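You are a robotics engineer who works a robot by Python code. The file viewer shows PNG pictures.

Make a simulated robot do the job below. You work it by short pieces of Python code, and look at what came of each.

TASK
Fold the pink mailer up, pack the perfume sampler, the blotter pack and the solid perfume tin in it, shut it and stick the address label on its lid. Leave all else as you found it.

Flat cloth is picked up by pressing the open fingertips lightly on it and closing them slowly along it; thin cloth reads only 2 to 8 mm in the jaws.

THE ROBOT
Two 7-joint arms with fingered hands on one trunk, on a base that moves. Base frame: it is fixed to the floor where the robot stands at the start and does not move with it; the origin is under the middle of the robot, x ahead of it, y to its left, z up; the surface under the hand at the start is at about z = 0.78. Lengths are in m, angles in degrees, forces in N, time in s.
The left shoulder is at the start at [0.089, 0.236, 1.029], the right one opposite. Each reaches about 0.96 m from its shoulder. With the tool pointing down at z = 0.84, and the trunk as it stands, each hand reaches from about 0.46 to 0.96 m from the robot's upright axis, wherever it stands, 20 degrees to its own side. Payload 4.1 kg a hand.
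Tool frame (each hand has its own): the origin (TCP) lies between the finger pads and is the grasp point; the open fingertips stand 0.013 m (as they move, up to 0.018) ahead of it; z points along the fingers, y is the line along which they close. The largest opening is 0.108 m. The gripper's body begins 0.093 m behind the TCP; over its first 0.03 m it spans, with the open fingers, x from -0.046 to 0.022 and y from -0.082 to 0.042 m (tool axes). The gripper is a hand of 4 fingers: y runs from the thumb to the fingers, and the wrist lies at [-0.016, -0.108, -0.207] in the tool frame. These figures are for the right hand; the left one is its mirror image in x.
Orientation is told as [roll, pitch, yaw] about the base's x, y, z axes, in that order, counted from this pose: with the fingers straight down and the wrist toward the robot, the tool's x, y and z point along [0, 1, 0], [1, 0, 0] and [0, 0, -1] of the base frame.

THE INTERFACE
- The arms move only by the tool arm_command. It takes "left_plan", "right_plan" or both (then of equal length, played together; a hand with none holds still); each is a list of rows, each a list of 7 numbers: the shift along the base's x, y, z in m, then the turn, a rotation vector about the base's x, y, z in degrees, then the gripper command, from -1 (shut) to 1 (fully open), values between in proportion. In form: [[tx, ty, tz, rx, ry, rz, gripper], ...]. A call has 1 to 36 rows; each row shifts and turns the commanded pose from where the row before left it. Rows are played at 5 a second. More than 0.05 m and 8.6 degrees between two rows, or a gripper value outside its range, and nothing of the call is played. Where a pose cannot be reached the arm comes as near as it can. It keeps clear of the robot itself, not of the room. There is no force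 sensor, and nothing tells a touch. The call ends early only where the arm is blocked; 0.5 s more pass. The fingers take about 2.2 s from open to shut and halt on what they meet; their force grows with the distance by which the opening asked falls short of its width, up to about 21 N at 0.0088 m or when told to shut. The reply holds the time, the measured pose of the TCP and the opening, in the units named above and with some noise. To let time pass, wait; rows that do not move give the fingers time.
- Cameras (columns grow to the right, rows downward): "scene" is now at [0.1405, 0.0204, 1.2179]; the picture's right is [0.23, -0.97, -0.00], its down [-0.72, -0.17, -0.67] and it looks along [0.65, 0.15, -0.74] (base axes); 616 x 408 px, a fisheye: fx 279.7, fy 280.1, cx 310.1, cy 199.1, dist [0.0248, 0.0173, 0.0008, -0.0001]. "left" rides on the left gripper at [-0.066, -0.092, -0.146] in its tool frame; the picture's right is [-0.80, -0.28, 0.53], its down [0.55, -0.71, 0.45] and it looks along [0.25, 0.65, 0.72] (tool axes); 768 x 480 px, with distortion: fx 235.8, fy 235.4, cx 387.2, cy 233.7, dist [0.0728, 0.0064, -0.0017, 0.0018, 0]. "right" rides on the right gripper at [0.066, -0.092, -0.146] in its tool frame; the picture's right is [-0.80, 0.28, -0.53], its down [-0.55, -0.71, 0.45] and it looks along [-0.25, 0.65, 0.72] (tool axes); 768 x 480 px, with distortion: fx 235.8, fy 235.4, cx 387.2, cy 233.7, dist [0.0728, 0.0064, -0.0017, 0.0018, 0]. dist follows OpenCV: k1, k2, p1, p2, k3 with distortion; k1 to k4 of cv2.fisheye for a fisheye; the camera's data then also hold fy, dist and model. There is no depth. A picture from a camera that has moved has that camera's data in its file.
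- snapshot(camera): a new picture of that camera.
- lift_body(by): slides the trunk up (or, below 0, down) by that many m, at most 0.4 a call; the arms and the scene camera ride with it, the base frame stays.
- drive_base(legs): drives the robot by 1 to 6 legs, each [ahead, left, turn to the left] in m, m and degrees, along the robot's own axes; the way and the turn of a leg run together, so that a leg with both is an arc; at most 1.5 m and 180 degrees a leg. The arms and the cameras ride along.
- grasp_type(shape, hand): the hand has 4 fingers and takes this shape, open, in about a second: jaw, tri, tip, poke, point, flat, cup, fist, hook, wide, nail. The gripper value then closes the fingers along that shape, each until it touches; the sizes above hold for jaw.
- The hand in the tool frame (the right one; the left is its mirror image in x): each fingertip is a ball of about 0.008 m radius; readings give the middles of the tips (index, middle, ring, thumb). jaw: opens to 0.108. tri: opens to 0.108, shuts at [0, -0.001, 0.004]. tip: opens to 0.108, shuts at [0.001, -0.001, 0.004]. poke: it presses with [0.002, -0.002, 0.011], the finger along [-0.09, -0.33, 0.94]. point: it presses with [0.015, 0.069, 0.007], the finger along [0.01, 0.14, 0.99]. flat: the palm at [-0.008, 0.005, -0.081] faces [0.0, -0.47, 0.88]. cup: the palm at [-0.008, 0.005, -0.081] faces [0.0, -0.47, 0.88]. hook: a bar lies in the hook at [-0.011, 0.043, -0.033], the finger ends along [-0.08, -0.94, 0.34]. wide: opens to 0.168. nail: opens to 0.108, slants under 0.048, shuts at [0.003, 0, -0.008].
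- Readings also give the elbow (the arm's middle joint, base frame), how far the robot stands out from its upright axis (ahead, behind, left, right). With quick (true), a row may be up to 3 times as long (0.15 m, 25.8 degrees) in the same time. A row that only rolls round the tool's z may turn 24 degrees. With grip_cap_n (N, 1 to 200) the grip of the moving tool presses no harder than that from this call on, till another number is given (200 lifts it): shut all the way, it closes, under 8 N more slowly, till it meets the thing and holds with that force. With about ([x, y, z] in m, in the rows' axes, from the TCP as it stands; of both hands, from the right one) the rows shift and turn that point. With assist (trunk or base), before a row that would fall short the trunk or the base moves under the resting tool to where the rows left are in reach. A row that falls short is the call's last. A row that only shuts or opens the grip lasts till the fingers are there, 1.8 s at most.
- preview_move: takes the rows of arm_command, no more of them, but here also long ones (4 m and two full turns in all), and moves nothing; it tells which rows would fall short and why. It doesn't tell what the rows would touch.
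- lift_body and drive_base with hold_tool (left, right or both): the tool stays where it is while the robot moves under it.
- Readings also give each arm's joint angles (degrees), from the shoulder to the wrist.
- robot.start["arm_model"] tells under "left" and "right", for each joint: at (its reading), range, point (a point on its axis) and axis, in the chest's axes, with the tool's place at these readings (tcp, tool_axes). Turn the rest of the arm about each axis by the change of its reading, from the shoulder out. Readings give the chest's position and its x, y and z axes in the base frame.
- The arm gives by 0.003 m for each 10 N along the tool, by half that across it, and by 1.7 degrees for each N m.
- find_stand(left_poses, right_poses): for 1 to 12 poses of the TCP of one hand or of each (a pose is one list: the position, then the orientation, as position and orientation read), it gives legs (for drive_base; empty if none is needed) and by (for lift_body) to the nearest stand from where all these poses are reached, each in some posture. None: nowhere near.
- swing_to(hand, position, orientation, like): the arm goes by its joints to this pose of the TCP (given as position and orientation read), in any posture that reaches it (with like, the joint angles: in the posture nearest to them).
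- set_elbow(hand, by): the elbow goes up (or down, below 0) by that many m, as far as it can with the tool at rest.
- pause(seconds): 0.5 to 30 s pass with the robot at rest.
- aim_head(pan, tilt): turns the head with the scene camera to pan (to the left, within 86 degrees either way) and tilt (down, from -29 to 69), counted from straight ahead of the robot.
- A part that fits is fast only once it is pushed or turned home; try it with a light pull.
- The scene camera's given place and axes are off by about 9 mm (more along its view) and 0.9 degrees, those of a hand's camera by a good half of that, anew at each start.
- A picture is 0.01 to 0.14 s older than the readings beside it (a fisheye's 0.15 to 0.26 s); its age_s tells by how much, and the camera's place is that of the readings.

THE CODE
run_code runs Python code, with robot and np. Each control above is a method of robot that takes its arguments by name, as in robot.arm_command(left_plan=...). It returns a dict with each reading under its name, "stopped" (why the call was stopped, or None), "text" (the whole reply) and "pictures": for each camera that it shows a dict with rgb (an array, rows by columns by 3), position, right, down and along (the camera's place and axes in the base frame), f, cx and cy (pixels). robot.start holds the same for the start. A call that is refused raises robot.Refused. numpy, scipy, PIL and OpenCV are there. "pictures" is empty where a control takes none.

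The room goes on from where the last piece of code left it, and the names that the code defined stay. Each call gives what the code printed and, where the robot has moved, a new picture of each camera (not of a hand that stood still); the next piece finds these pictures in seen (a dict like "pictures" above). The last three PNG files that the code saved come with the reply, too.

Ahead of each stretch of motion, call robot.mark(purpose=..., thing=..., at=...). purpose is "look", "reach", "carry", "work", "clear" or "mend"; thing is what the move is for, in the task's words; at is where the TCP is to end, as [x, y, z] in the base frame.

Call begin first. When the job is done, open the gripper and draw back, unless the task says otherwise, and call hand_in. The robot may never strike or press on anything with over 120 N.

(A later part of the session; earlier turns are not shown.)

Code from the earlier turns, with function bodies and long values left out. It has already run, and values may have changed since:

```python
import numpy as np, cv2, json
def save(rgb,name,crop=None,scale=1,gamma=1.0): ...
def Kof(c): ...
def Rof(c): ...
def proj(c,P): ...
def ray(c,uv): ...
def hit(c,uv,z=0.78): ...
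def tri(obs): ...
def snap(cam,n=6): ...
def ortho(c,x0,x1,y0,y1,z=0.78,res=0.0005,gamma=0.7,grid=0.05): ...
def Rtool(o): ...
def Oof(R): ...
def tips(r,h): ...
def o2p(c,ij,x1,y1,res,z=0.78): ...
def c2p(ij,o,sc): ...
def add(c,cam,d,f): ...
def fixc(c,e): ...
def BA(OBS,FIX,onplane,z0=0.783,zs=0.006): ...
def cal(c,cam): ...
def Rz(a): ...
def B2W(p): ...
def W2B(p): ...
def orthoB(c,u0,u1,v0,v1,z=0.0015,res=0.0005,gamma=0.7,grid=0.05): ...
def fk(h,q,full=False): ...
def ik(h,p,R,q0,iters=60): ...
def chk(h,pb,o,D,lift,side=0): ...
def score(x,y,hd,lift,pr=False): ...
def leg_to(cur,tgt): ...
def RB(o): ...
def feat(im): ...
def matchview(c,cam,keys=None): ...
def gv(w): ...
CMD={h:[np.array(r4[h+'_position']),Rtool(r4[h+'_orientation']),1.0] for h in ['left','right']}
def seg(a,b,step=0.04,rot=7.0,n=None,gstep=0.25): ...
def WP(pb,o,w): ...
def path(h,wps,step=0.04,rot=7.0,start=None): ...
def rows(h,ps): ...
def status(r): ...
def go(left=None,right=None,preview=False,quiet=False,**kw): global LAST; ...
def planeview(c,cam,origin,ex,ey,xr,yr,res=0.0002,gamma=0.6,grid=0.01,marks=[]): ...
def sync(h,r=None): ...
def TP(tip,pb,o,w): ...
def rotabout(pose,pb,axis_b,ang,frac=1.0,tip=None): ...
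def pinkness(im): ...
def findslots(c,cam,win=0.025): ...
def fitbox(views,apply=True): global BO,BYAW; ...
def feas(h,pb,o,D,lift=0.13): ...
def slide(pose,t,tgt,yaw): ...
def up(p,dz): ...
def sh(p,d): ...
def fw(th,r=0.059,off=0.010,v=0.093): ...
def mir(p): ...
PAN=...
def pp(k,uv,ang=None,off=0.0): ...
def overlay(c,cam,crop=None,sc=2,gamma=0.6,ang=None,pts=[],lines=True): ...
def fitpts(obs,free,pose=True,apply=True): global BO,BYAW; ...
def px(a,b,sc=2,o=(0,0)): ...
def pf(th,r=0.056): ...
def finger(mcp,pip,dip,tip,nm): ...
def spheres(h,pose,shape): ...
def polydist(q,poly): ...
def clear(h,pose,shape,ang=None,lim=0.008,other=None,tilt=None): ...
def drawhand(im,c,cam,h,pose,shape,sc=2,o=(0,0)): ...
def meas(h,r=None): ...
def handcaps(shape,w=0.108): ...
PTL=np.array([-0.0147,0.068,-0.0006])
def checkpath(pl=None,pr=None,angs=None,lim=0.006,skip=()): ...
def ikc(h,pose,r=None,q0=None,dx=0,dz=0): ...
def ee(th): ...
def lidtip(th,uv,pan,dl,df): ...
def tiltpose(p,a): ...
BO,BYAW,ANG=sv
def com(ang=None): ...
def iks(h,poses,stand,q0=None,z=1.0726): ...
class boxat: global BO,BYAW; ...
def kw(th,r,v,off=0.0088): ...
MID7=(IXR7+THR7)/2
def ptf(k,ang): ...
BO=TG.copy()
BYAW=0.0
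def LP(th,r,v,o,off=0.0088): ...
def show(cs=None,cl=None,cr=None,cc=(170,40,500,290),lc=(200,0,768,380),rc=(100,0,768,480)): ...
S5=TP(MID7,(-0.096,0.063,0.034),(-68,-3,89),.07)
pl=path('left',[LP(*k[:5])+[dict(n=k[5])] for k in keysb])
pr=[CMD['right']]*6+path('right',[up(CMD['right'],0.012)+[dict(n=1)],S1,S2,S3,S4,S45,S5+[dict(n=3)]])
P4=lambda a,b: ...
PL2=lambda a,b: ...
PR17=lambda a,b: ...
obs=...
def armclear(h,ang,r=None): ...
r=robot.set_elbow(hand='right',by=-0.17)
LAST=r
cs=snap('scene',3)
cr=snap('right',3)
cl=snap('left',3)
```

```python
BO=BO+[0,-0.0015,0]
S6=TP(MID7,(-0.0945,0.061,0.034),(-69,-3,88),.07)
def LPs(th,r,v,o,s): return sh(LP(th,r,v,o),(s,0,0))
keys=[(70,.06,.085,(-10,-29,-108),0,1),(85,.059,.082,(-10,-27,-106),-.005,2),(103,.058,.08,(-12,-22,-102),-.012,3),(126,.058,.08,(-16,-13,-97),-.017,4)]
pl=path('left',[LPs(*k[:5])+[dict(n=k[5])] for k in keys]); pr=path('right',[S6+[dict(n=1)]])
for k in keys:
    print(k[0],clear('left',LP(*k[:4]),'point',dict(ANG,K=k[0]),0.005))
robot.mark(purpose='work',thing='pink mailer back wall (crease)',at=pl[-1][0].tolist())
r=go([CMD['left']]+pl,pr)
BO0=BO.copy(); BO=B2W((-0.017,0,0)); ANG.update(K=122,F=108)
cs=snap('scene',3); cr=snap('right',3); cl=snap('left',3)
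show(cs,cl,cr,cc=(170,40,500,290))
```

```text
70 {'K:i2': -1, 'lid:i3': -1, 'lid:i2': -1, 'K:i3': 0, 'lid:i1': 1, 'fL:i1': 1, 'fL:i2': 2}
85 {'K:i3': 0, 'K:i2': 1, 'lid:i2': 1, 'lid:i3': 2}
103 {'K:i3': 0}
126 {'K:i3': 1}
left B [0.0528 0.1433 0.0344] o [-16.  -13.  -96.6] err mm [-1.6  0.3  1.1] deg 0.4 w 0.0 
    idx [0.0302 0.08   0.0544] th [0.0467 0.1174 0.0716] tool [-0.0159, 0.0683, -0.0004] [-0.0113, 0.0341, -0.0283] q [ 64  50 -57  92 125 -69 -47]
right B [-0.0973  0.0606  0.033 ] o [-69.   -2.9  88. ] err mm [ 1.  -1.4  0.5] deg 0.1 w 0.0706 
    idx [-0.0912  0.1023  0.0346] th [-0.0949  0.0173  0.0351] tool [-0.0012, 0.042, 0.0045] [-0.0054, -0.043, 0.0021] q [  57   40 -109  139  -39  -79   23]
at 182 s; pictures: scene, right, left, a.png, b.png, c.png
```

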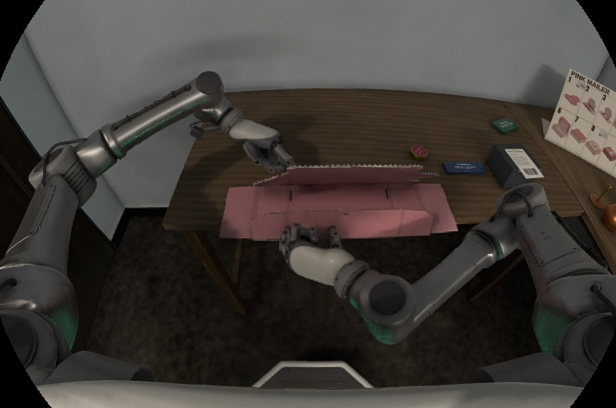

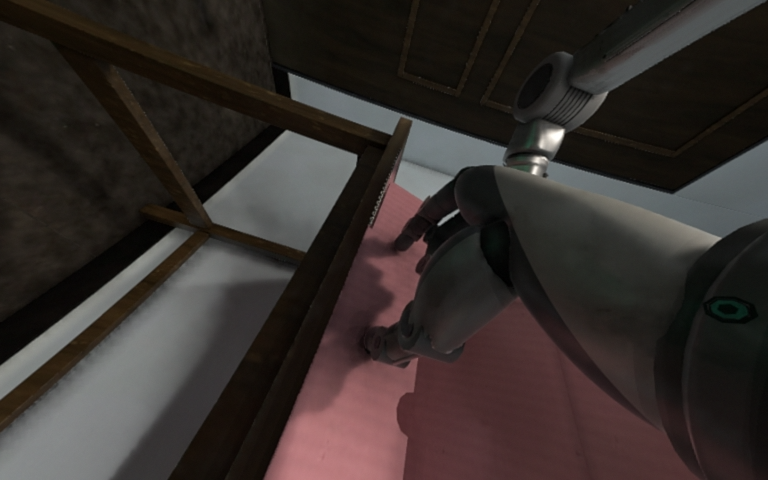

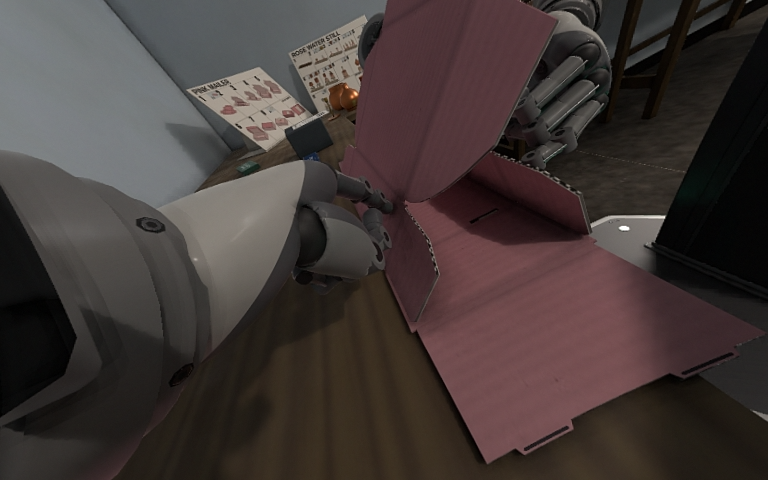

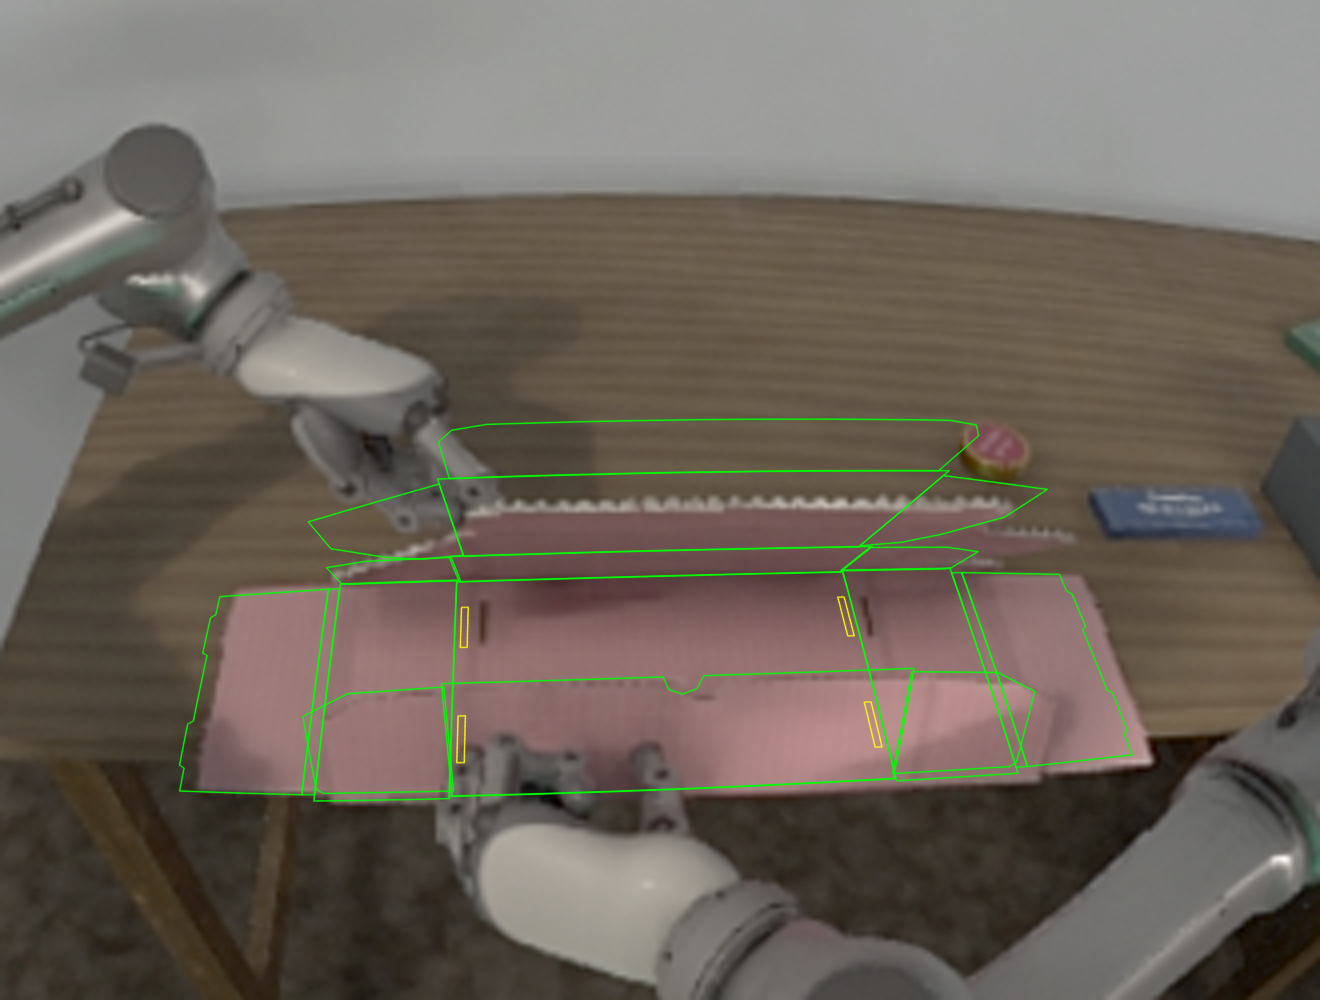

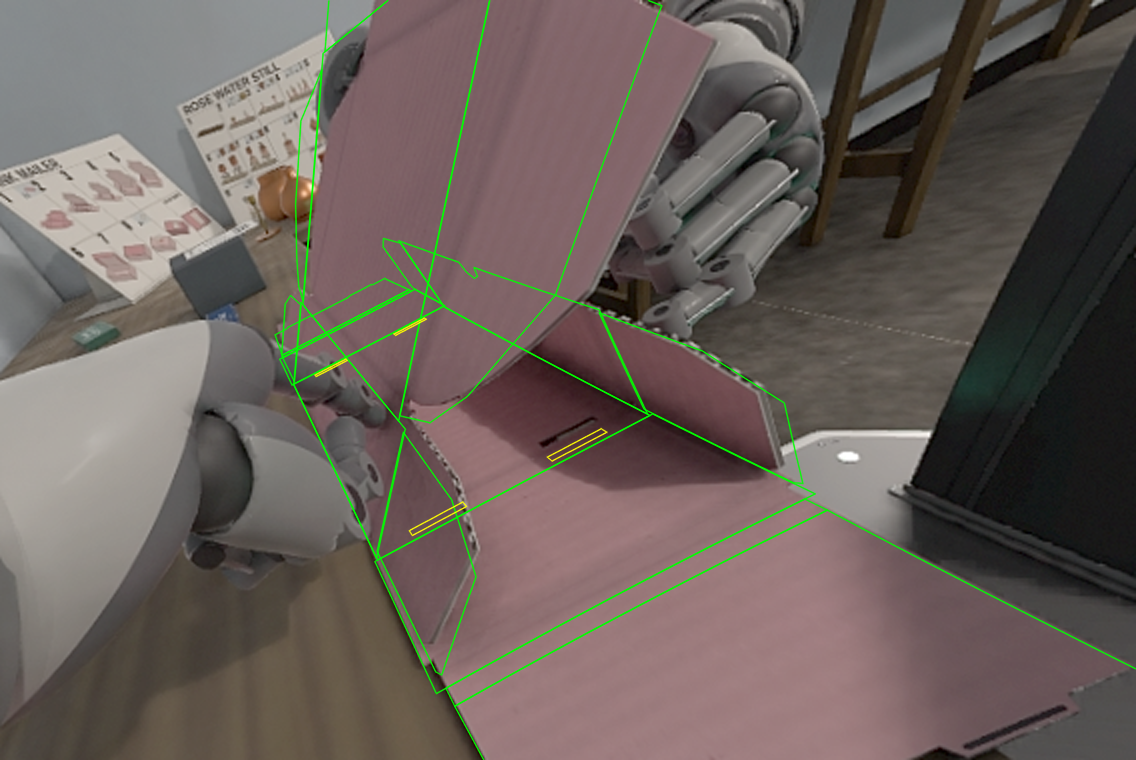

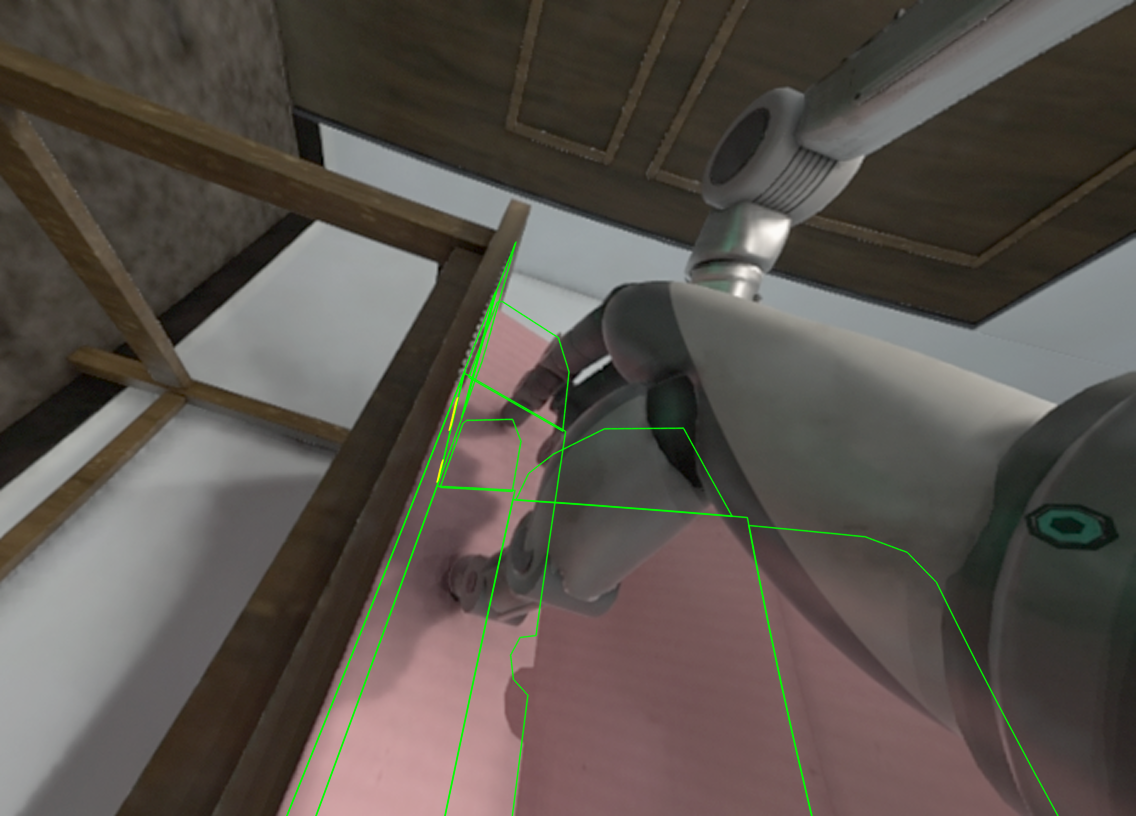

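```python
P4=lambda a,b:px(a,b,4,(170,40))
obs=[(cs,'scene','base',(0.04,0.114),P4(483,622)),(cs,'scene','base',(0.04,-0.114),P4(868,616)),(cs,'scene','iL',(-0.071,0.2675),P4(198,790)),(cs,'scene','iR',(-0.071,-0.2675),P4(1153,762)),(cs,'scene','fR',(0.267,-0.1715),P4(1074,538)),(cs,'scene','F',(-0.137,0),P4(703,697)),
(cl,'left','base',(-0.04,0.114),PL2(569,431)),(cl,'left','fL',(0.267,0.1715),PL2(714,42))]
fitpts(obs,['K','F','fL'])
print(BO,BYAW); status(r)
show(cs,cl,None,cc=(170,40,500,290))
for K in (135,142,148,152,156): print(K,clear('right',meas('right'),'nail',dict(ANG,K=K),0.02),armclear('right',dict(ANG,K=K)))
```

```text
shift mm [ -5.1 -10. ] turn 0.1 {'K': np.float64(128.2), 'F': np.float64(111.8), 'fL': np.float64(8.9)} res [-0.6  2.8 -1.3  1.4 -0.7  2.3 -1.  -0.4 -0.2  0.3 -0.2  0.   1.9 -0.1 -1.1  1.3]
[0.3552 0.422  0.78  ] 1.0341227119323262
left B [0.0752 0.1532 0.0344] o [-16.  -13.  -96.6] err mm [-1.6  0.3  1.1] deg 0.4 w 0.0 
    idx [0.0526 0.0899 0.0544] th [0.0691 0.1273 0.0716] tool [-0.0159, 0.0683, -0.0004] [-0.0113, 0.0341, -0.0283] q [ 64  50 -57  92 125 -69 -47]
right B [-0.0749  0.0706  0.033 ] o [-69.   -2.9  88. ] err mm [ 1.  -1.4  0.5] deg 0.1 w 0.0706 
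    idx [-0.0688  0.1124  0.0346] th [-0.0725  0.0273  0.0351] tool [-0.0012, 0.042, 0.0045] [-0.0054, -0.043, 0.0021] q [  57   40 -109  139  -39  -79   23]
135 {'F:i3': -3, 'F:t2': -2, 'eFL:i3': -2, 'F:i2': 10, 'eFL:i2': 10, 'F:t1': 15} ('T', np.float64(0.134))
142 {'F:i3': -3, 'F:t2': -2, 'eFL:i3': -2, 'F:i2': 10, 'eFL:i2': 10, 'F:t1': 15} ('T', np.float64(0.103))
148 {'F:i3': -3, 'F:t2': -2, 'eFL:i3': -2, 'F:i2': 10, 'eFL:i2': 10, 'F:t1': 15, 'lid:r1': 20} ('T', np.float64(0.079))
152 {'F:i3': -3, 'F:t2': -2, 'eFL:i3': -2, 'T:palm': 3, 'lid:r1': 6, 'lid:r2': 8, 'T:r1': 9, 'F:i2': 10, 'eFL:i2': 10, 'lid:r3': 11, 'T:flange': 11, 'fL:r1': 11, 'fL:r2': 12, 'F:t1': 15, 'lid:palm': 15, 'T:r3': 16} ('T', np.float64(0.065))
156 {'T:palm': -14, 'T:flange': -8, 'lid:r1': -7, 'T:r1': -7, 'lid:r2': -6, 'F:i3': -3, 'F:t2': -2, 'lid:r3': -2, 'eFL:i3': -2, 'fL:r1': 1, 'T:r3': 3, 'fL:r2': 4, 'lid:palm': 8, 'F:i2': 10, 'eFL:i2': 10, 'lid:m1': 11, 'lid:m2': 12, 'fL:m1': 12, 'T:m1': 13, 'fL:m2': 13, 'F:t1': 15, 'lid:m3': 15, 'T:wrist': 15, 'lid:t0': 18, 'T:r2': 18, 'lid:t1': 19, 'T:t0': 19, 'fL:palm': 19} ('T', np.float64(0.057))
at 182 s; pictures: a.png, b.png
```

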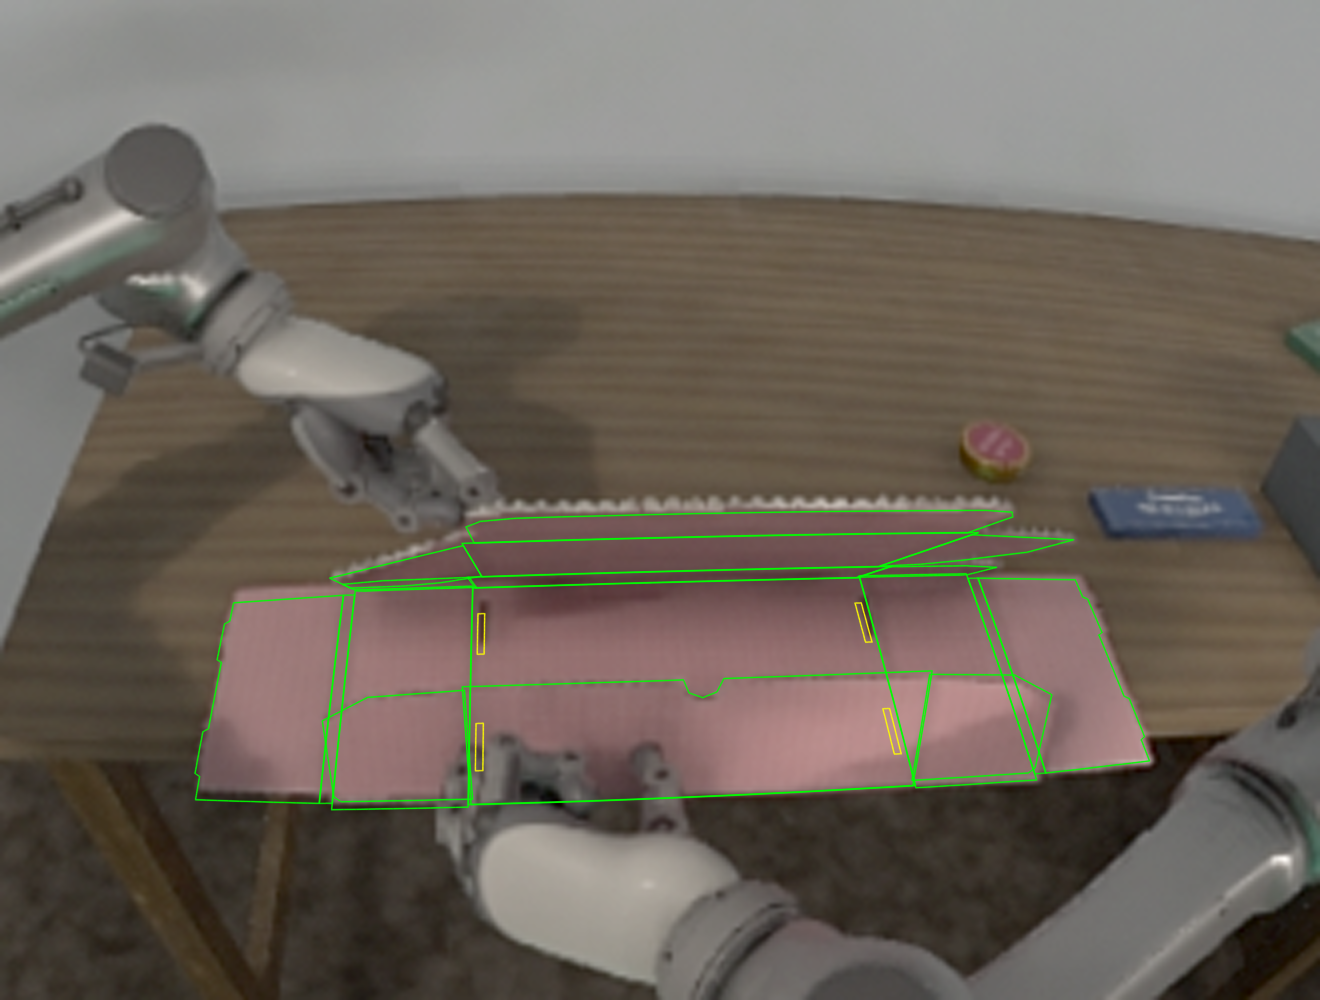

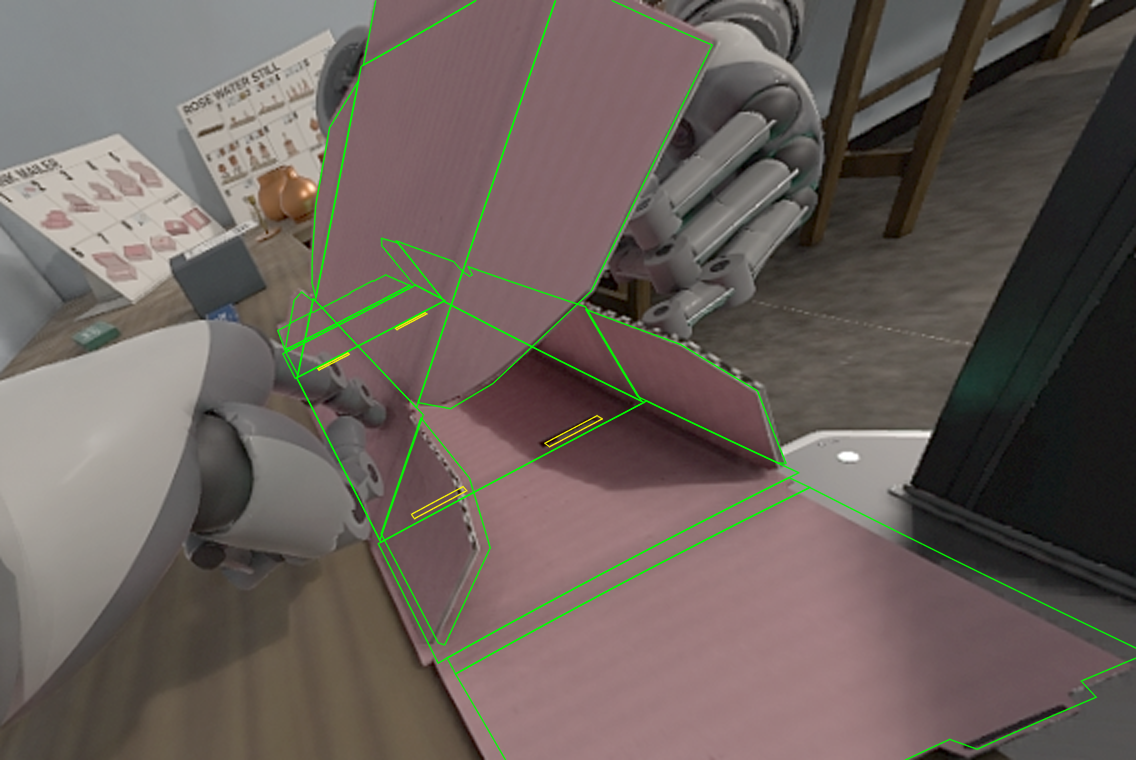

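```python
BO=BO+[0.003,-0.0005,0]
S7=TP(MID7,W2B(CMD['right'][0]+CMD['right'][1]@MID7)+[0.001,-0.002,-0.001],(-76,-3,88),.07)
keys=[(139,.058,.088,(-18,-7,-94),0,2),(152,.058,.088,(-20,-1,-91),0,3)]
pl=path('left',[LPs(*k[:5])+[dict(n=k[5])] for k in keys]); pr=path('right',[S7+[dict(n=3)]])
for k in keys: print(k[0],clear('left',LP(*k[:4]),'point',dict(ANG,K=k[0]),0.005))
robot.mark(purpose='work',thing='pink mailer back wall (crease)',at=pl[-1][0].tolist())
r=go(pl,pr)
ANG.update(K=150)
cs=snap('scene',3); cr=snap('right',3); cl=snap('left',3)
show(cs,cl,cr,cc=(170,60,500,310),lc=(200,50,768,430))
```

```text
139 {'K:i3': 1}
152 {'K:i3': 1}
left B [0.0464 0.1554 0.0351] o [-20.   -2.5 -89.9] err mm [ 2.2 -0.2  5.9] deg 1.8 w 0.0 
    idx [0.0331 0.0844 0.0451] th [0.0455 0.1227 0.067 ] tool [-0.0149, 0.0714, -0.0019] [-0.0113, 0.0341, -0.0283] q [ 68  53 -64 100 119 -65 -30]
right B [-0.078   0.0701  0.0315] o [-76.1  -3.   87.9] err mm [-0.3 -0.4  0.5] deg 0.2 w 0.0699 
    idx [-0.0731  0.1112  0.0329] th [-0.0759  0.0262  0.0336] tool [-0.0001, 0.0412, 0.0034] [-0.0052, -0.0437, 0.0026] q [  55   38 -110  135  -47  -80   22]
at 184 s; pictures: scene, right, left, a.png, b.png, c.png
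```

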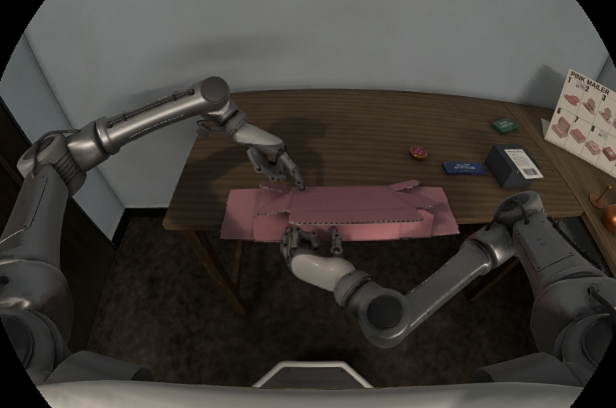

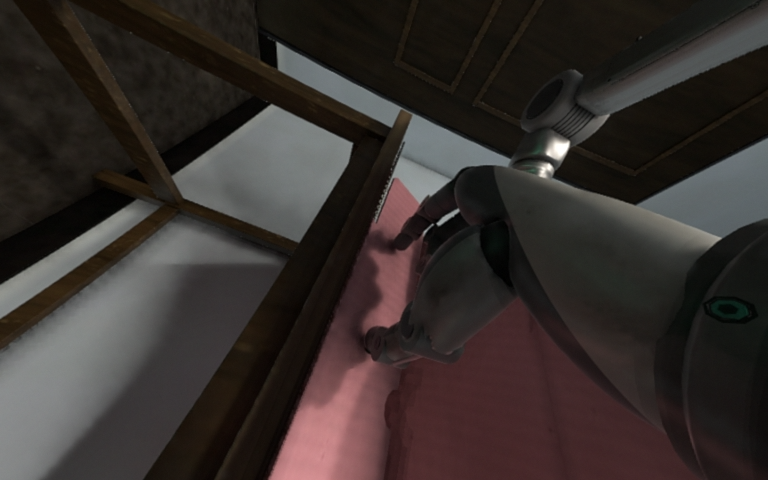

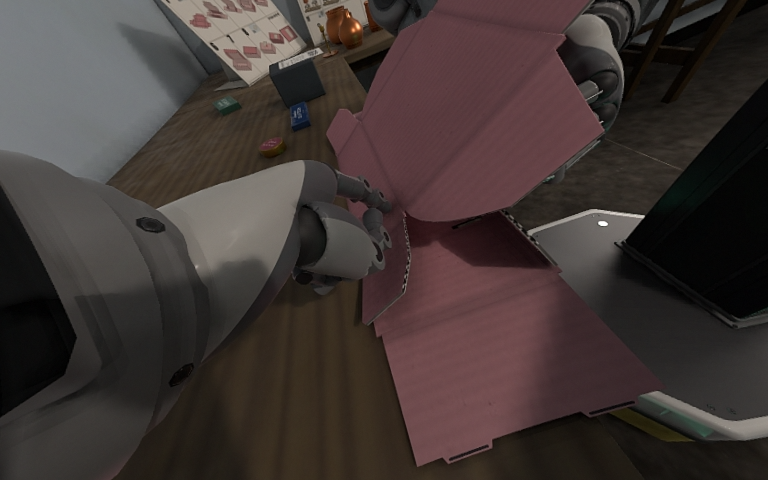

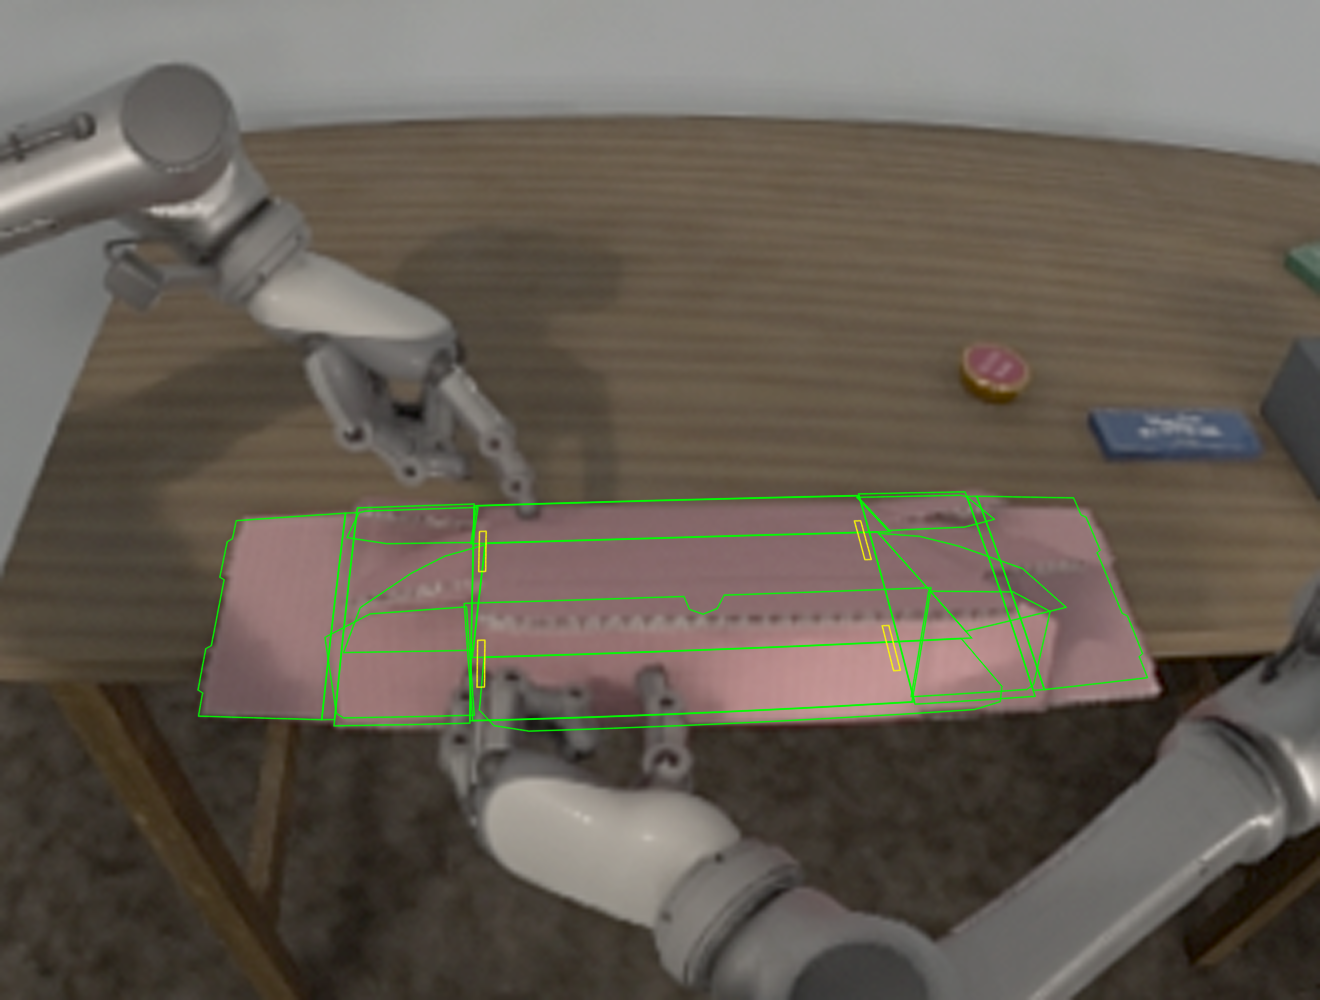

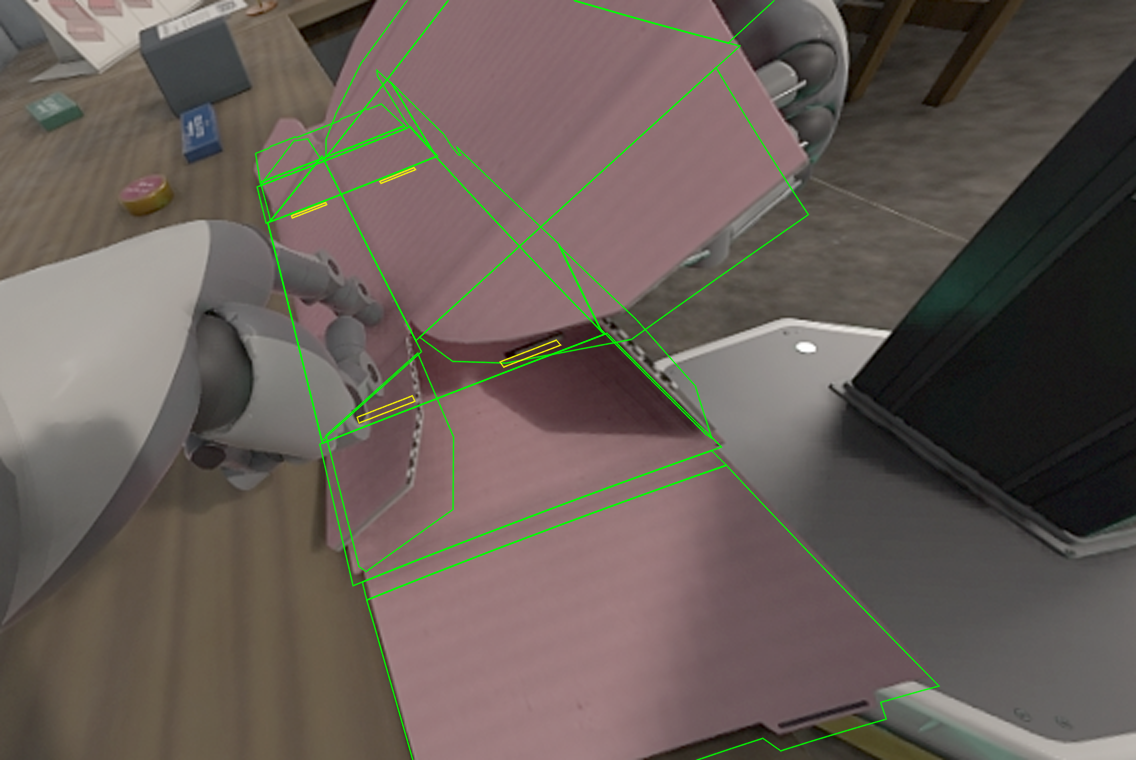

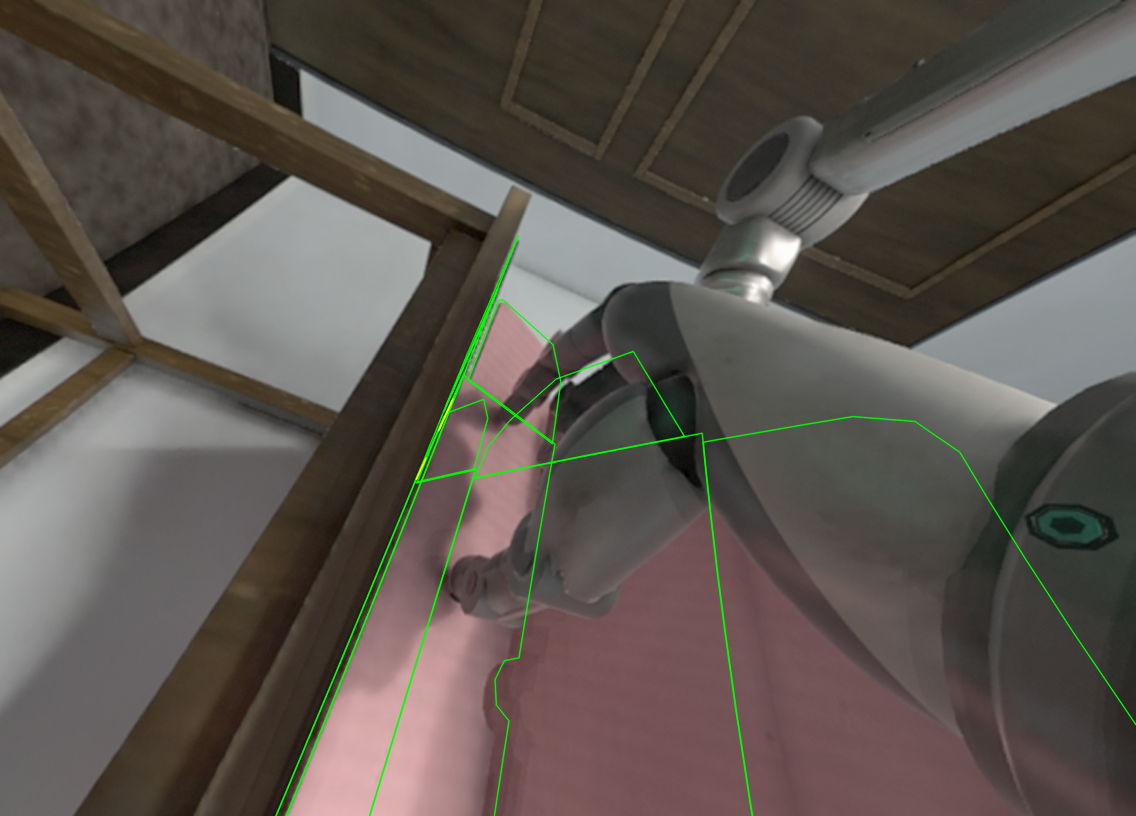

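```python
P4=lambda a,b:px(a,b,4,(170,60)); PL2=lambda a,b:px(a,b,2,(200,50))
obs=[(cs,'scene','iL',(-0.071,0.2675),P4(200,716)),(cs,'scene','iR',(-0.071,-0.2675),P4(1162,692)),(cs,'scene','iR',(0.071,-0.2675),P4(1085,511)),(cs,'scene','iL',(0.071,0.2675),P4(237,518)),(cs,'scene','fR',(0.267,-0.1715),P4(1090,566)),
(cl,'left','base',(-0.04,0.114),PL2(535,346)),(cl,'left','fL',(0.267,0.1715),PL2(808,160)),(cl,'left','eKL',(0.13,0.1895),PL2(413,485)),(cl,'left','eKL',(0.0815,0.188),PL2(337,548)),(cl,'left','oL',(0.078,0.1915),PL2(356,572)),(cl,'left','eFL',(-0.0815,0.188),PL2(720,440))]
fitpts(obs,['K','eKL','fL'])
print(BO,BYAW); status(r)
show(cs,cl,None,cc=(170,60,500,310),lc=(200,50,768,430))
save(cl['rgb'],'c.png',crop=(310,90,480,350),scale=4,gamma=0.6)
```

```text
shift mm [-8.2 -2.2] turn -1.6 {'K': np.float64(140.9), 'eKL': np.float64(-11.3), 'fL': np.float64(19.7)} res [-0.4  0.3 -1.6  1.9  0.3  1.   1.2  0.8 -2.5  0.2  1.5  1.1  0.1  0.  -0.5  0.4 -0.1  1.5  0.5 -0.  -1.8 -3.3]
[0.3501 0.4192 0.78  ] -0.5235527716501274
left B [0.0503 0.1589 0.0351] o [-20.   -2.5 -88.4] err mm [ 2.2 -0.2  5.9] deg 1.8 w 0.0 
    idx [0.0389 0.0875 0.0451] th [0.0503 0.1262 0.067 ] tool [-0.0149, 0.0714, -0.0019] [-0.0113, 0.0341, -0.0283] q [ 68  53 -64 100 119 -65 -30]
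right B [-0.0717  0.0703  0.0315] o [-76.1  -3.   89.4] err mm [-0.3 -0.4  0.5] deg 0.2 w 0.0699 
    idx [-0.068   0.1114  0.0329] th [-0.0684  0.0264  0.0336] tool [-0.0001, 0.0412, 0.0034] [-0.0052, -0.0437, 0.0026] q [  55   38 -110  135  -47  -80   22]
at 184 s; pictures: a.png, b.png, c.png
```

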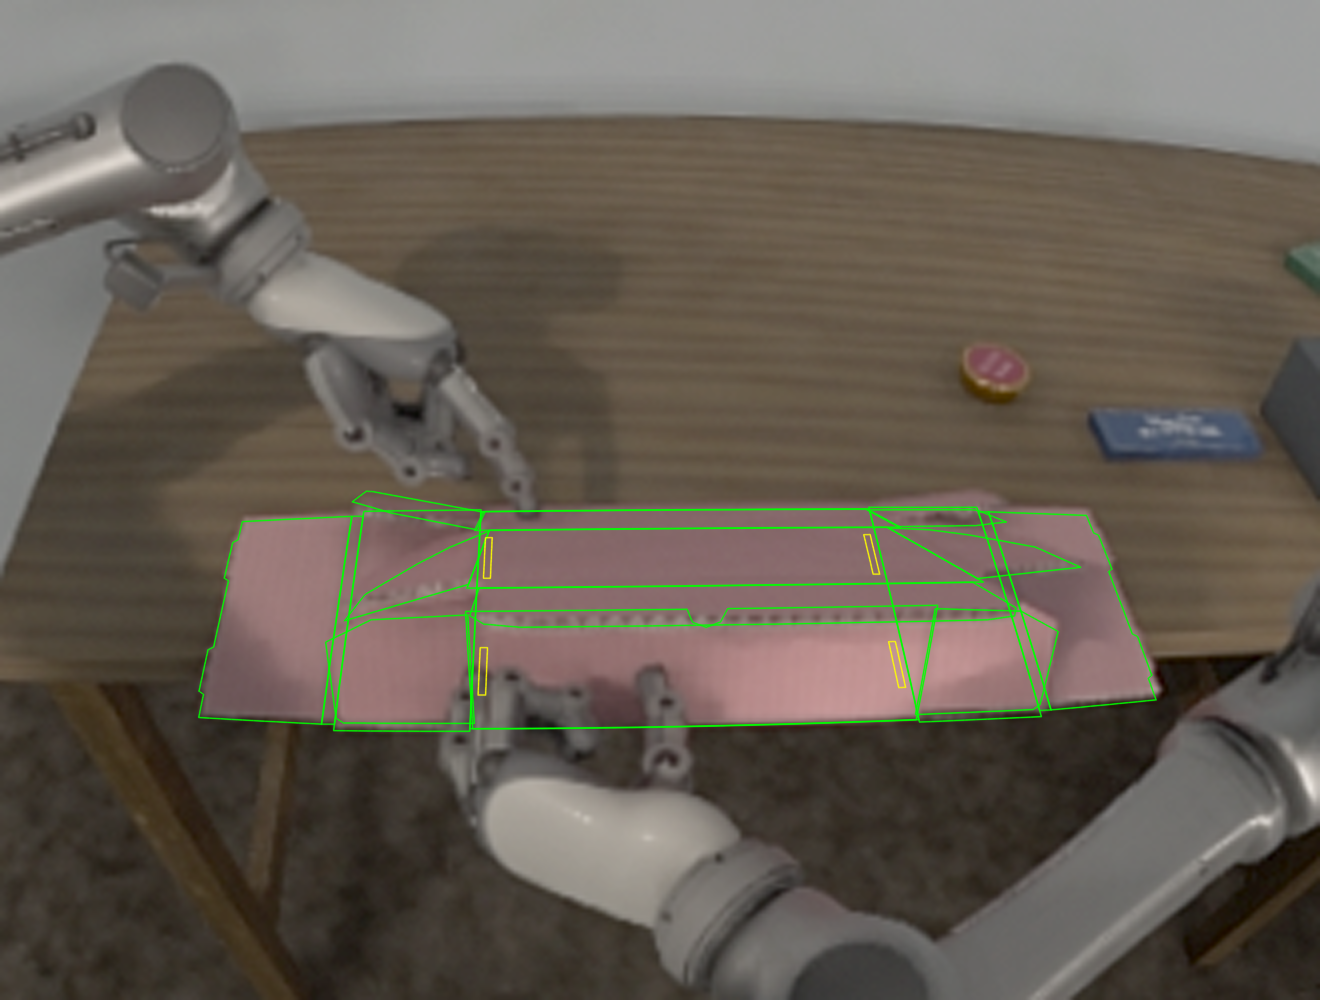

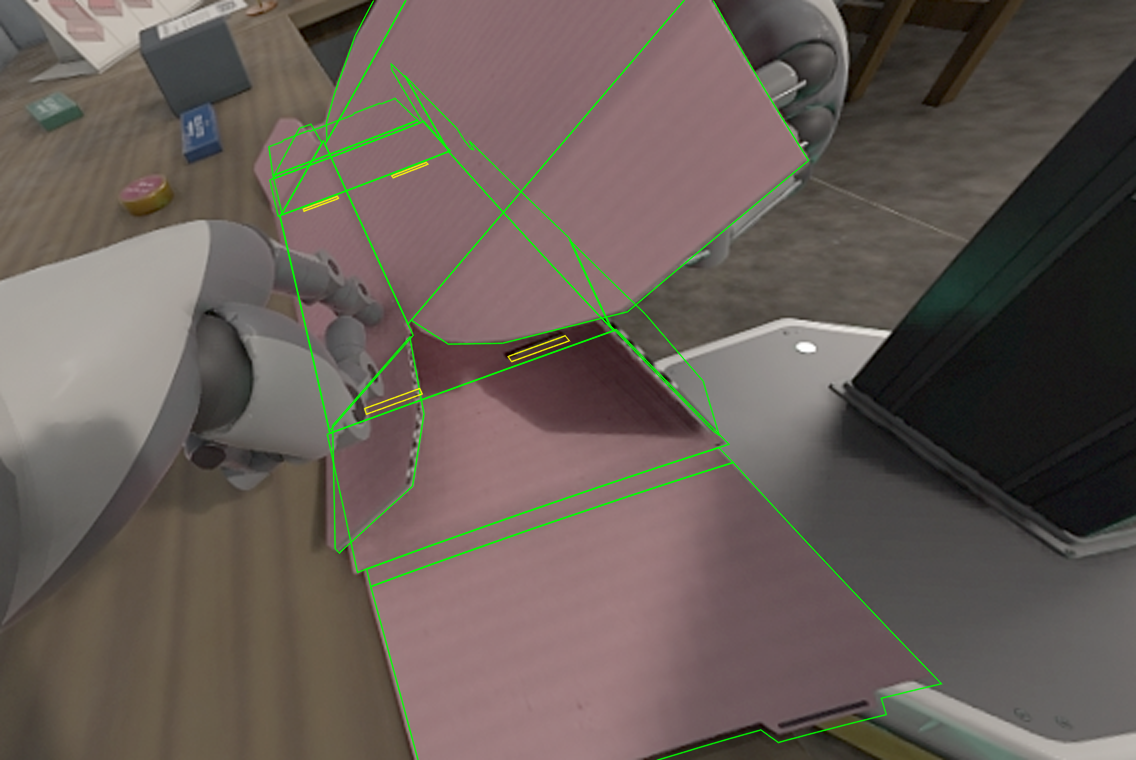

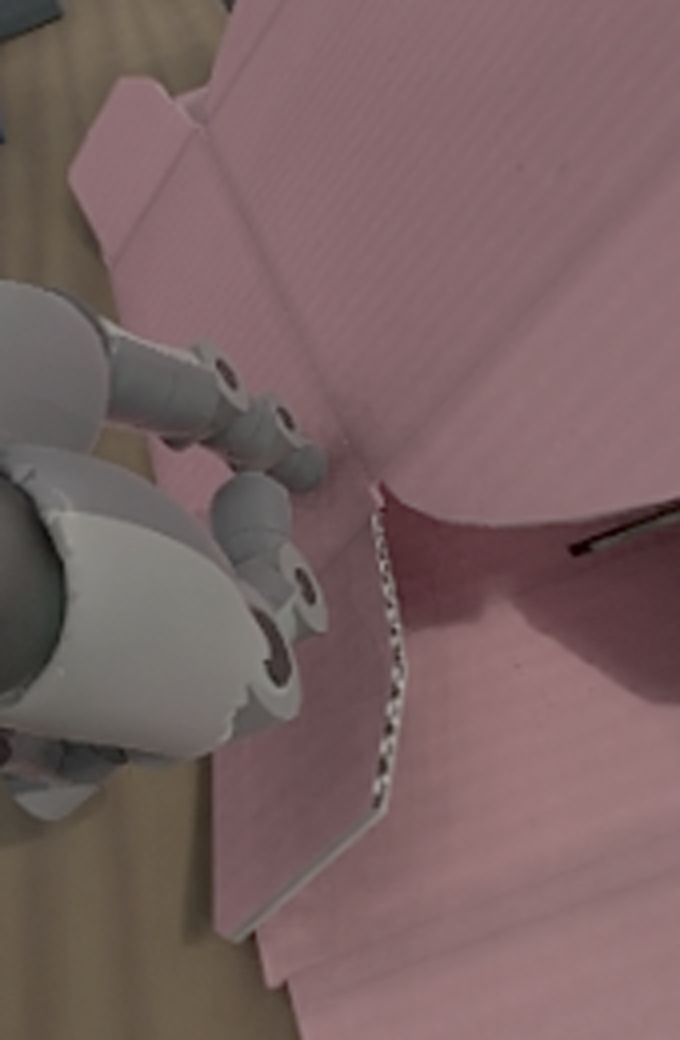

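```python
BO=np.array([0.354,0.4195,0.78]); BYAW=-0.3; ANG.update(eKL=0,fL=12,K=80,F=79)
keys=[(135,.058,.088,(-18,-7,-93),0,2),(115,.058,.088,(-14,-16,-97),0,2),(95,.057,.09,(-10,-22,-100),0,2),(76,.055,.095,(-8,-26,-102),0,2)]
pl=path('left',[LPs(*k[:5])+[dict(n=k[5])] for k in keys])
T1=TP(MID7,(-0.096,0.068,0.034),(-66,-3,89),.07)
T2=TP(MID7,(-0.11,0.085,0.04),(-45,-2,89),.07)
T3=TP(MID7,(-0.12,0.085,0.056),(-22,-1,88),.07)
T4=TP(MID7,(-0.112,0.065,0.092),(-8,0,88),.07)
T5=TP(MID7,(-0.06,0.01,0.095),(-5,0,88),.07)
T6=TP(MID7,(0.003,-0.028,0.035),(-8,0,87),.07)
T7=TP(MID7,(0.005,-0.028,0.004),(-8,0,87),.07)
pr=path('right',[CMD['right']+[dict(n=2)],T1+[dict(n=6)],T2,T3,T4,T5,T6,T7+[dict(n=3)]])
def EP_(k,e,o,r=0.053,h=0.04,off=0.0088,wall=None):
    w=k[1]; an=dict(ANG); an[k]=e
    if wall is not None: an[w]=wall
    su=1 if w=='K' else -1; sv=1 if k[2]=='L' else -1
    p=pp(k,(su*(0.0765+h),sv*(0.117+r)),an,-off)[0]
    return TP(PTL*[sv,1,1],p,o,.108),an
E0,_=EP_('eKL',-14,(-5,-27,-98))
pl+=[pl[-1]]*2+path('left',[E0+[dict(n=6)]],start=pl[-1])
checkpath(pl[8:],pr[8:],lim=0.004)
go(pl,pr,preview=True);
```

```text
0 L {'K:i2': 3, 'lid:i2': 4} R {}
1 L {'K:i2': 3, 'lid:i2': 4} R {}
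17 L {} R {'base:i3': 3, 'base:t2': 4}
18 L {} R {'base:i3': -7, 'base:t2': -7, 'TABLE:i3': -5, 'TABLE:t2': -5}
27 rows; right hand would fall short: row 10, 11, 12, 13, 14, 15, 16, 17, 18, 19 (row 10: joint 4 at its end (1 is at the shoulder); short by 0.006 m and 5.0 degrees; another posture of the arm reaches the last pose; with assist the robot looks for a place from which the rows are in reach)
left fingertips at the last pose, as now bent (base frame): [[0.458, 0.586, 0.815], [0.503, 0.674, 0.833], [0.52, 0.676, 0.837], [0.472, 0.628, 0.825]]
right fingertips at the last pose, as now bent (base frame): [[0.36, 0.434, 0.784], [0.36, 0.387, 0.839], [0.375, 0.382, 0.849], [0.359, 0.348, 0.785]]
at 185 s; pictures: scene
```

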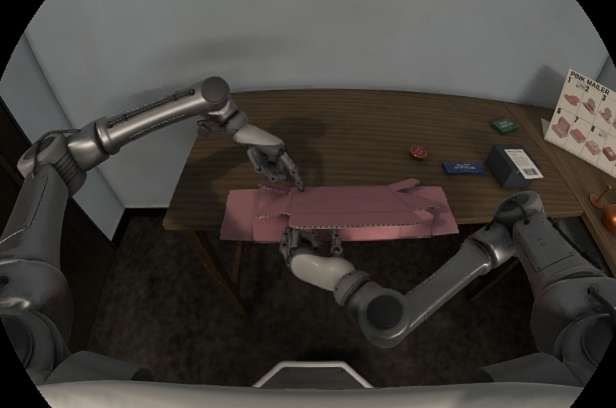

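```python
T2=TP(MID7,(-0.11,0.125,0.038),(-48,-2,89),.07)
T3=TP(MID7,(-0.12,0.135,0.052),(-22,-1,88),.07)
T4=TP(MID7,(-0.116,0.105,0.09),(-4,0,88),.07)
T5=TP(MID7,(-0.06,0.04,0.097),(-3,0,88),.07)
pr=path('right',[CMD['right']+[dict(n=2)],T1+[dict(n=6)],T2,T3,T4,T5,T6,T7+[dict(n=3)]])
checkpath(pl[8:],pr[8:],lim=0.004,skip=('K:i2','lid:i2'))
go(pl,pr,preview=True);
```

```text
17 L {} R {'base:i3': 3, 'base:t2': 4}
18 L {} R {'base:i3': -7, 'base:t2': -7, 'TABLE:i3': -5, 'TABLE:t2': -5}
27 rows; right hand would fall short: row 10, 11, 12, 13 (row 10: joint 4 at its end (1 is at the shoulder); short by 0.017 m and 5.0 degrees; another posture of the arm reaches the last pose; with assist the robot looks for a place from which the rows are in reach)
left fingertips at the last pose, as now bent (base frame): [[0.458, 0.586, 0.815], [0.503, 0.674, 0.833], [0.52, 0.676, 0.837], [0.472, 0.628, 0.825]]
right fingertips at the last pose, as now bent (base frame): [[0.36, 0.434, 0.784], [0.36, 0.387, 0.839], [0.375, 0.382, 0.849], [0.359, 0.348, 0.786]]
at 185 s; pictures: scene
```

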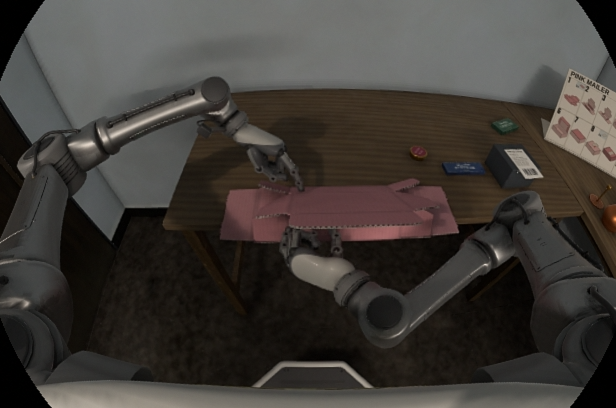

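```python
q=LAST['right_joint angles']; p,R,pts,axs=fk('right',q,True); A=Rz(-1.2); c=np.array(LAST['chest position'])
print((pts@A.T+c).round(3)); print((axs@A.T).round(2)); print(LAST['right_position'])
for q4 in (120,135,140,144):
    qq=list(q); qq[3]=q4; _,_,pts,_=fk('right',qq,True); print(q4,np.linalg.norm(pts[5]-pts[1]).round(3),np.linalg.norm(pts[6]-pts[1]).round(3))
for v in (0.0,0.07,0.13,0.2):
    print(v,[ (lambda o:(int(o[0][3]),o[1]))(iks('right',[TP(MID7,(-0.11,v,0.04),(ro,-2,89),.07)],(-0.16,0.494,-1.2))[0]) for ro in (-76,-66,-50,-35,-20,-5)])
```

```text
[[-0.094  0.326  1.074]
 [-0.078  0.255  1.083]
 [ 0.009  0.195  1.036]
 [ 0.214  0.078  0.906]
 [ 0.183  0.172  0.858]
 [ 0.078  0.38   0.872]
 [ 0.121  0.413  0.864]]
[[-0.02 -0.96  0.3 ]
 [-0.58 -0.23 -0.78]
 [ 0.75 -0.52 -0.4 ]
 [ 0.65  0.5   0.57]
 [-0.47  0.86 -0.22]
 [ 0.    0.25  0.97]
 [ 0.79  0.6  -0.15]]
[0.279, 0.4902, 0.8115]
120 0.373 0.416
135 0.292 0.337
140 0.264 0.31
144 0.242 0.288
0.0 [(142, np.float64(8.8)), (142, np.float64(57.1)), (142, np.float64(118.5)), (142, np.float64(132.5)), (142, np.float64(105.8)), (142, np.float64(57.6))]
0.07 [(139, np.float64(0.0)), (142, np.float64(19.8)), (142, np.float64(75.2)), (142, np.float64(94.3)), (142, np.float64(70.1)), (142, np.float64(19.3))]
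0.13 [(133, np.float64(0.0)), (138, np.float64(0.0)), (142, np.float64(19.6)), (142, np.float64(37.6)), (142, np.float64(18.9)), (139, np.float64(0.0))]
0.2 [(125, np.float64(0.0)), (130, np.float64(0.0)), (136, np.float64(0.0)), (138, np.float64(0.0)), (136, np.float64(0.0)), (132, np.float64(0.0))]
at 185 s; pictures: none, as the robot has not moved
```

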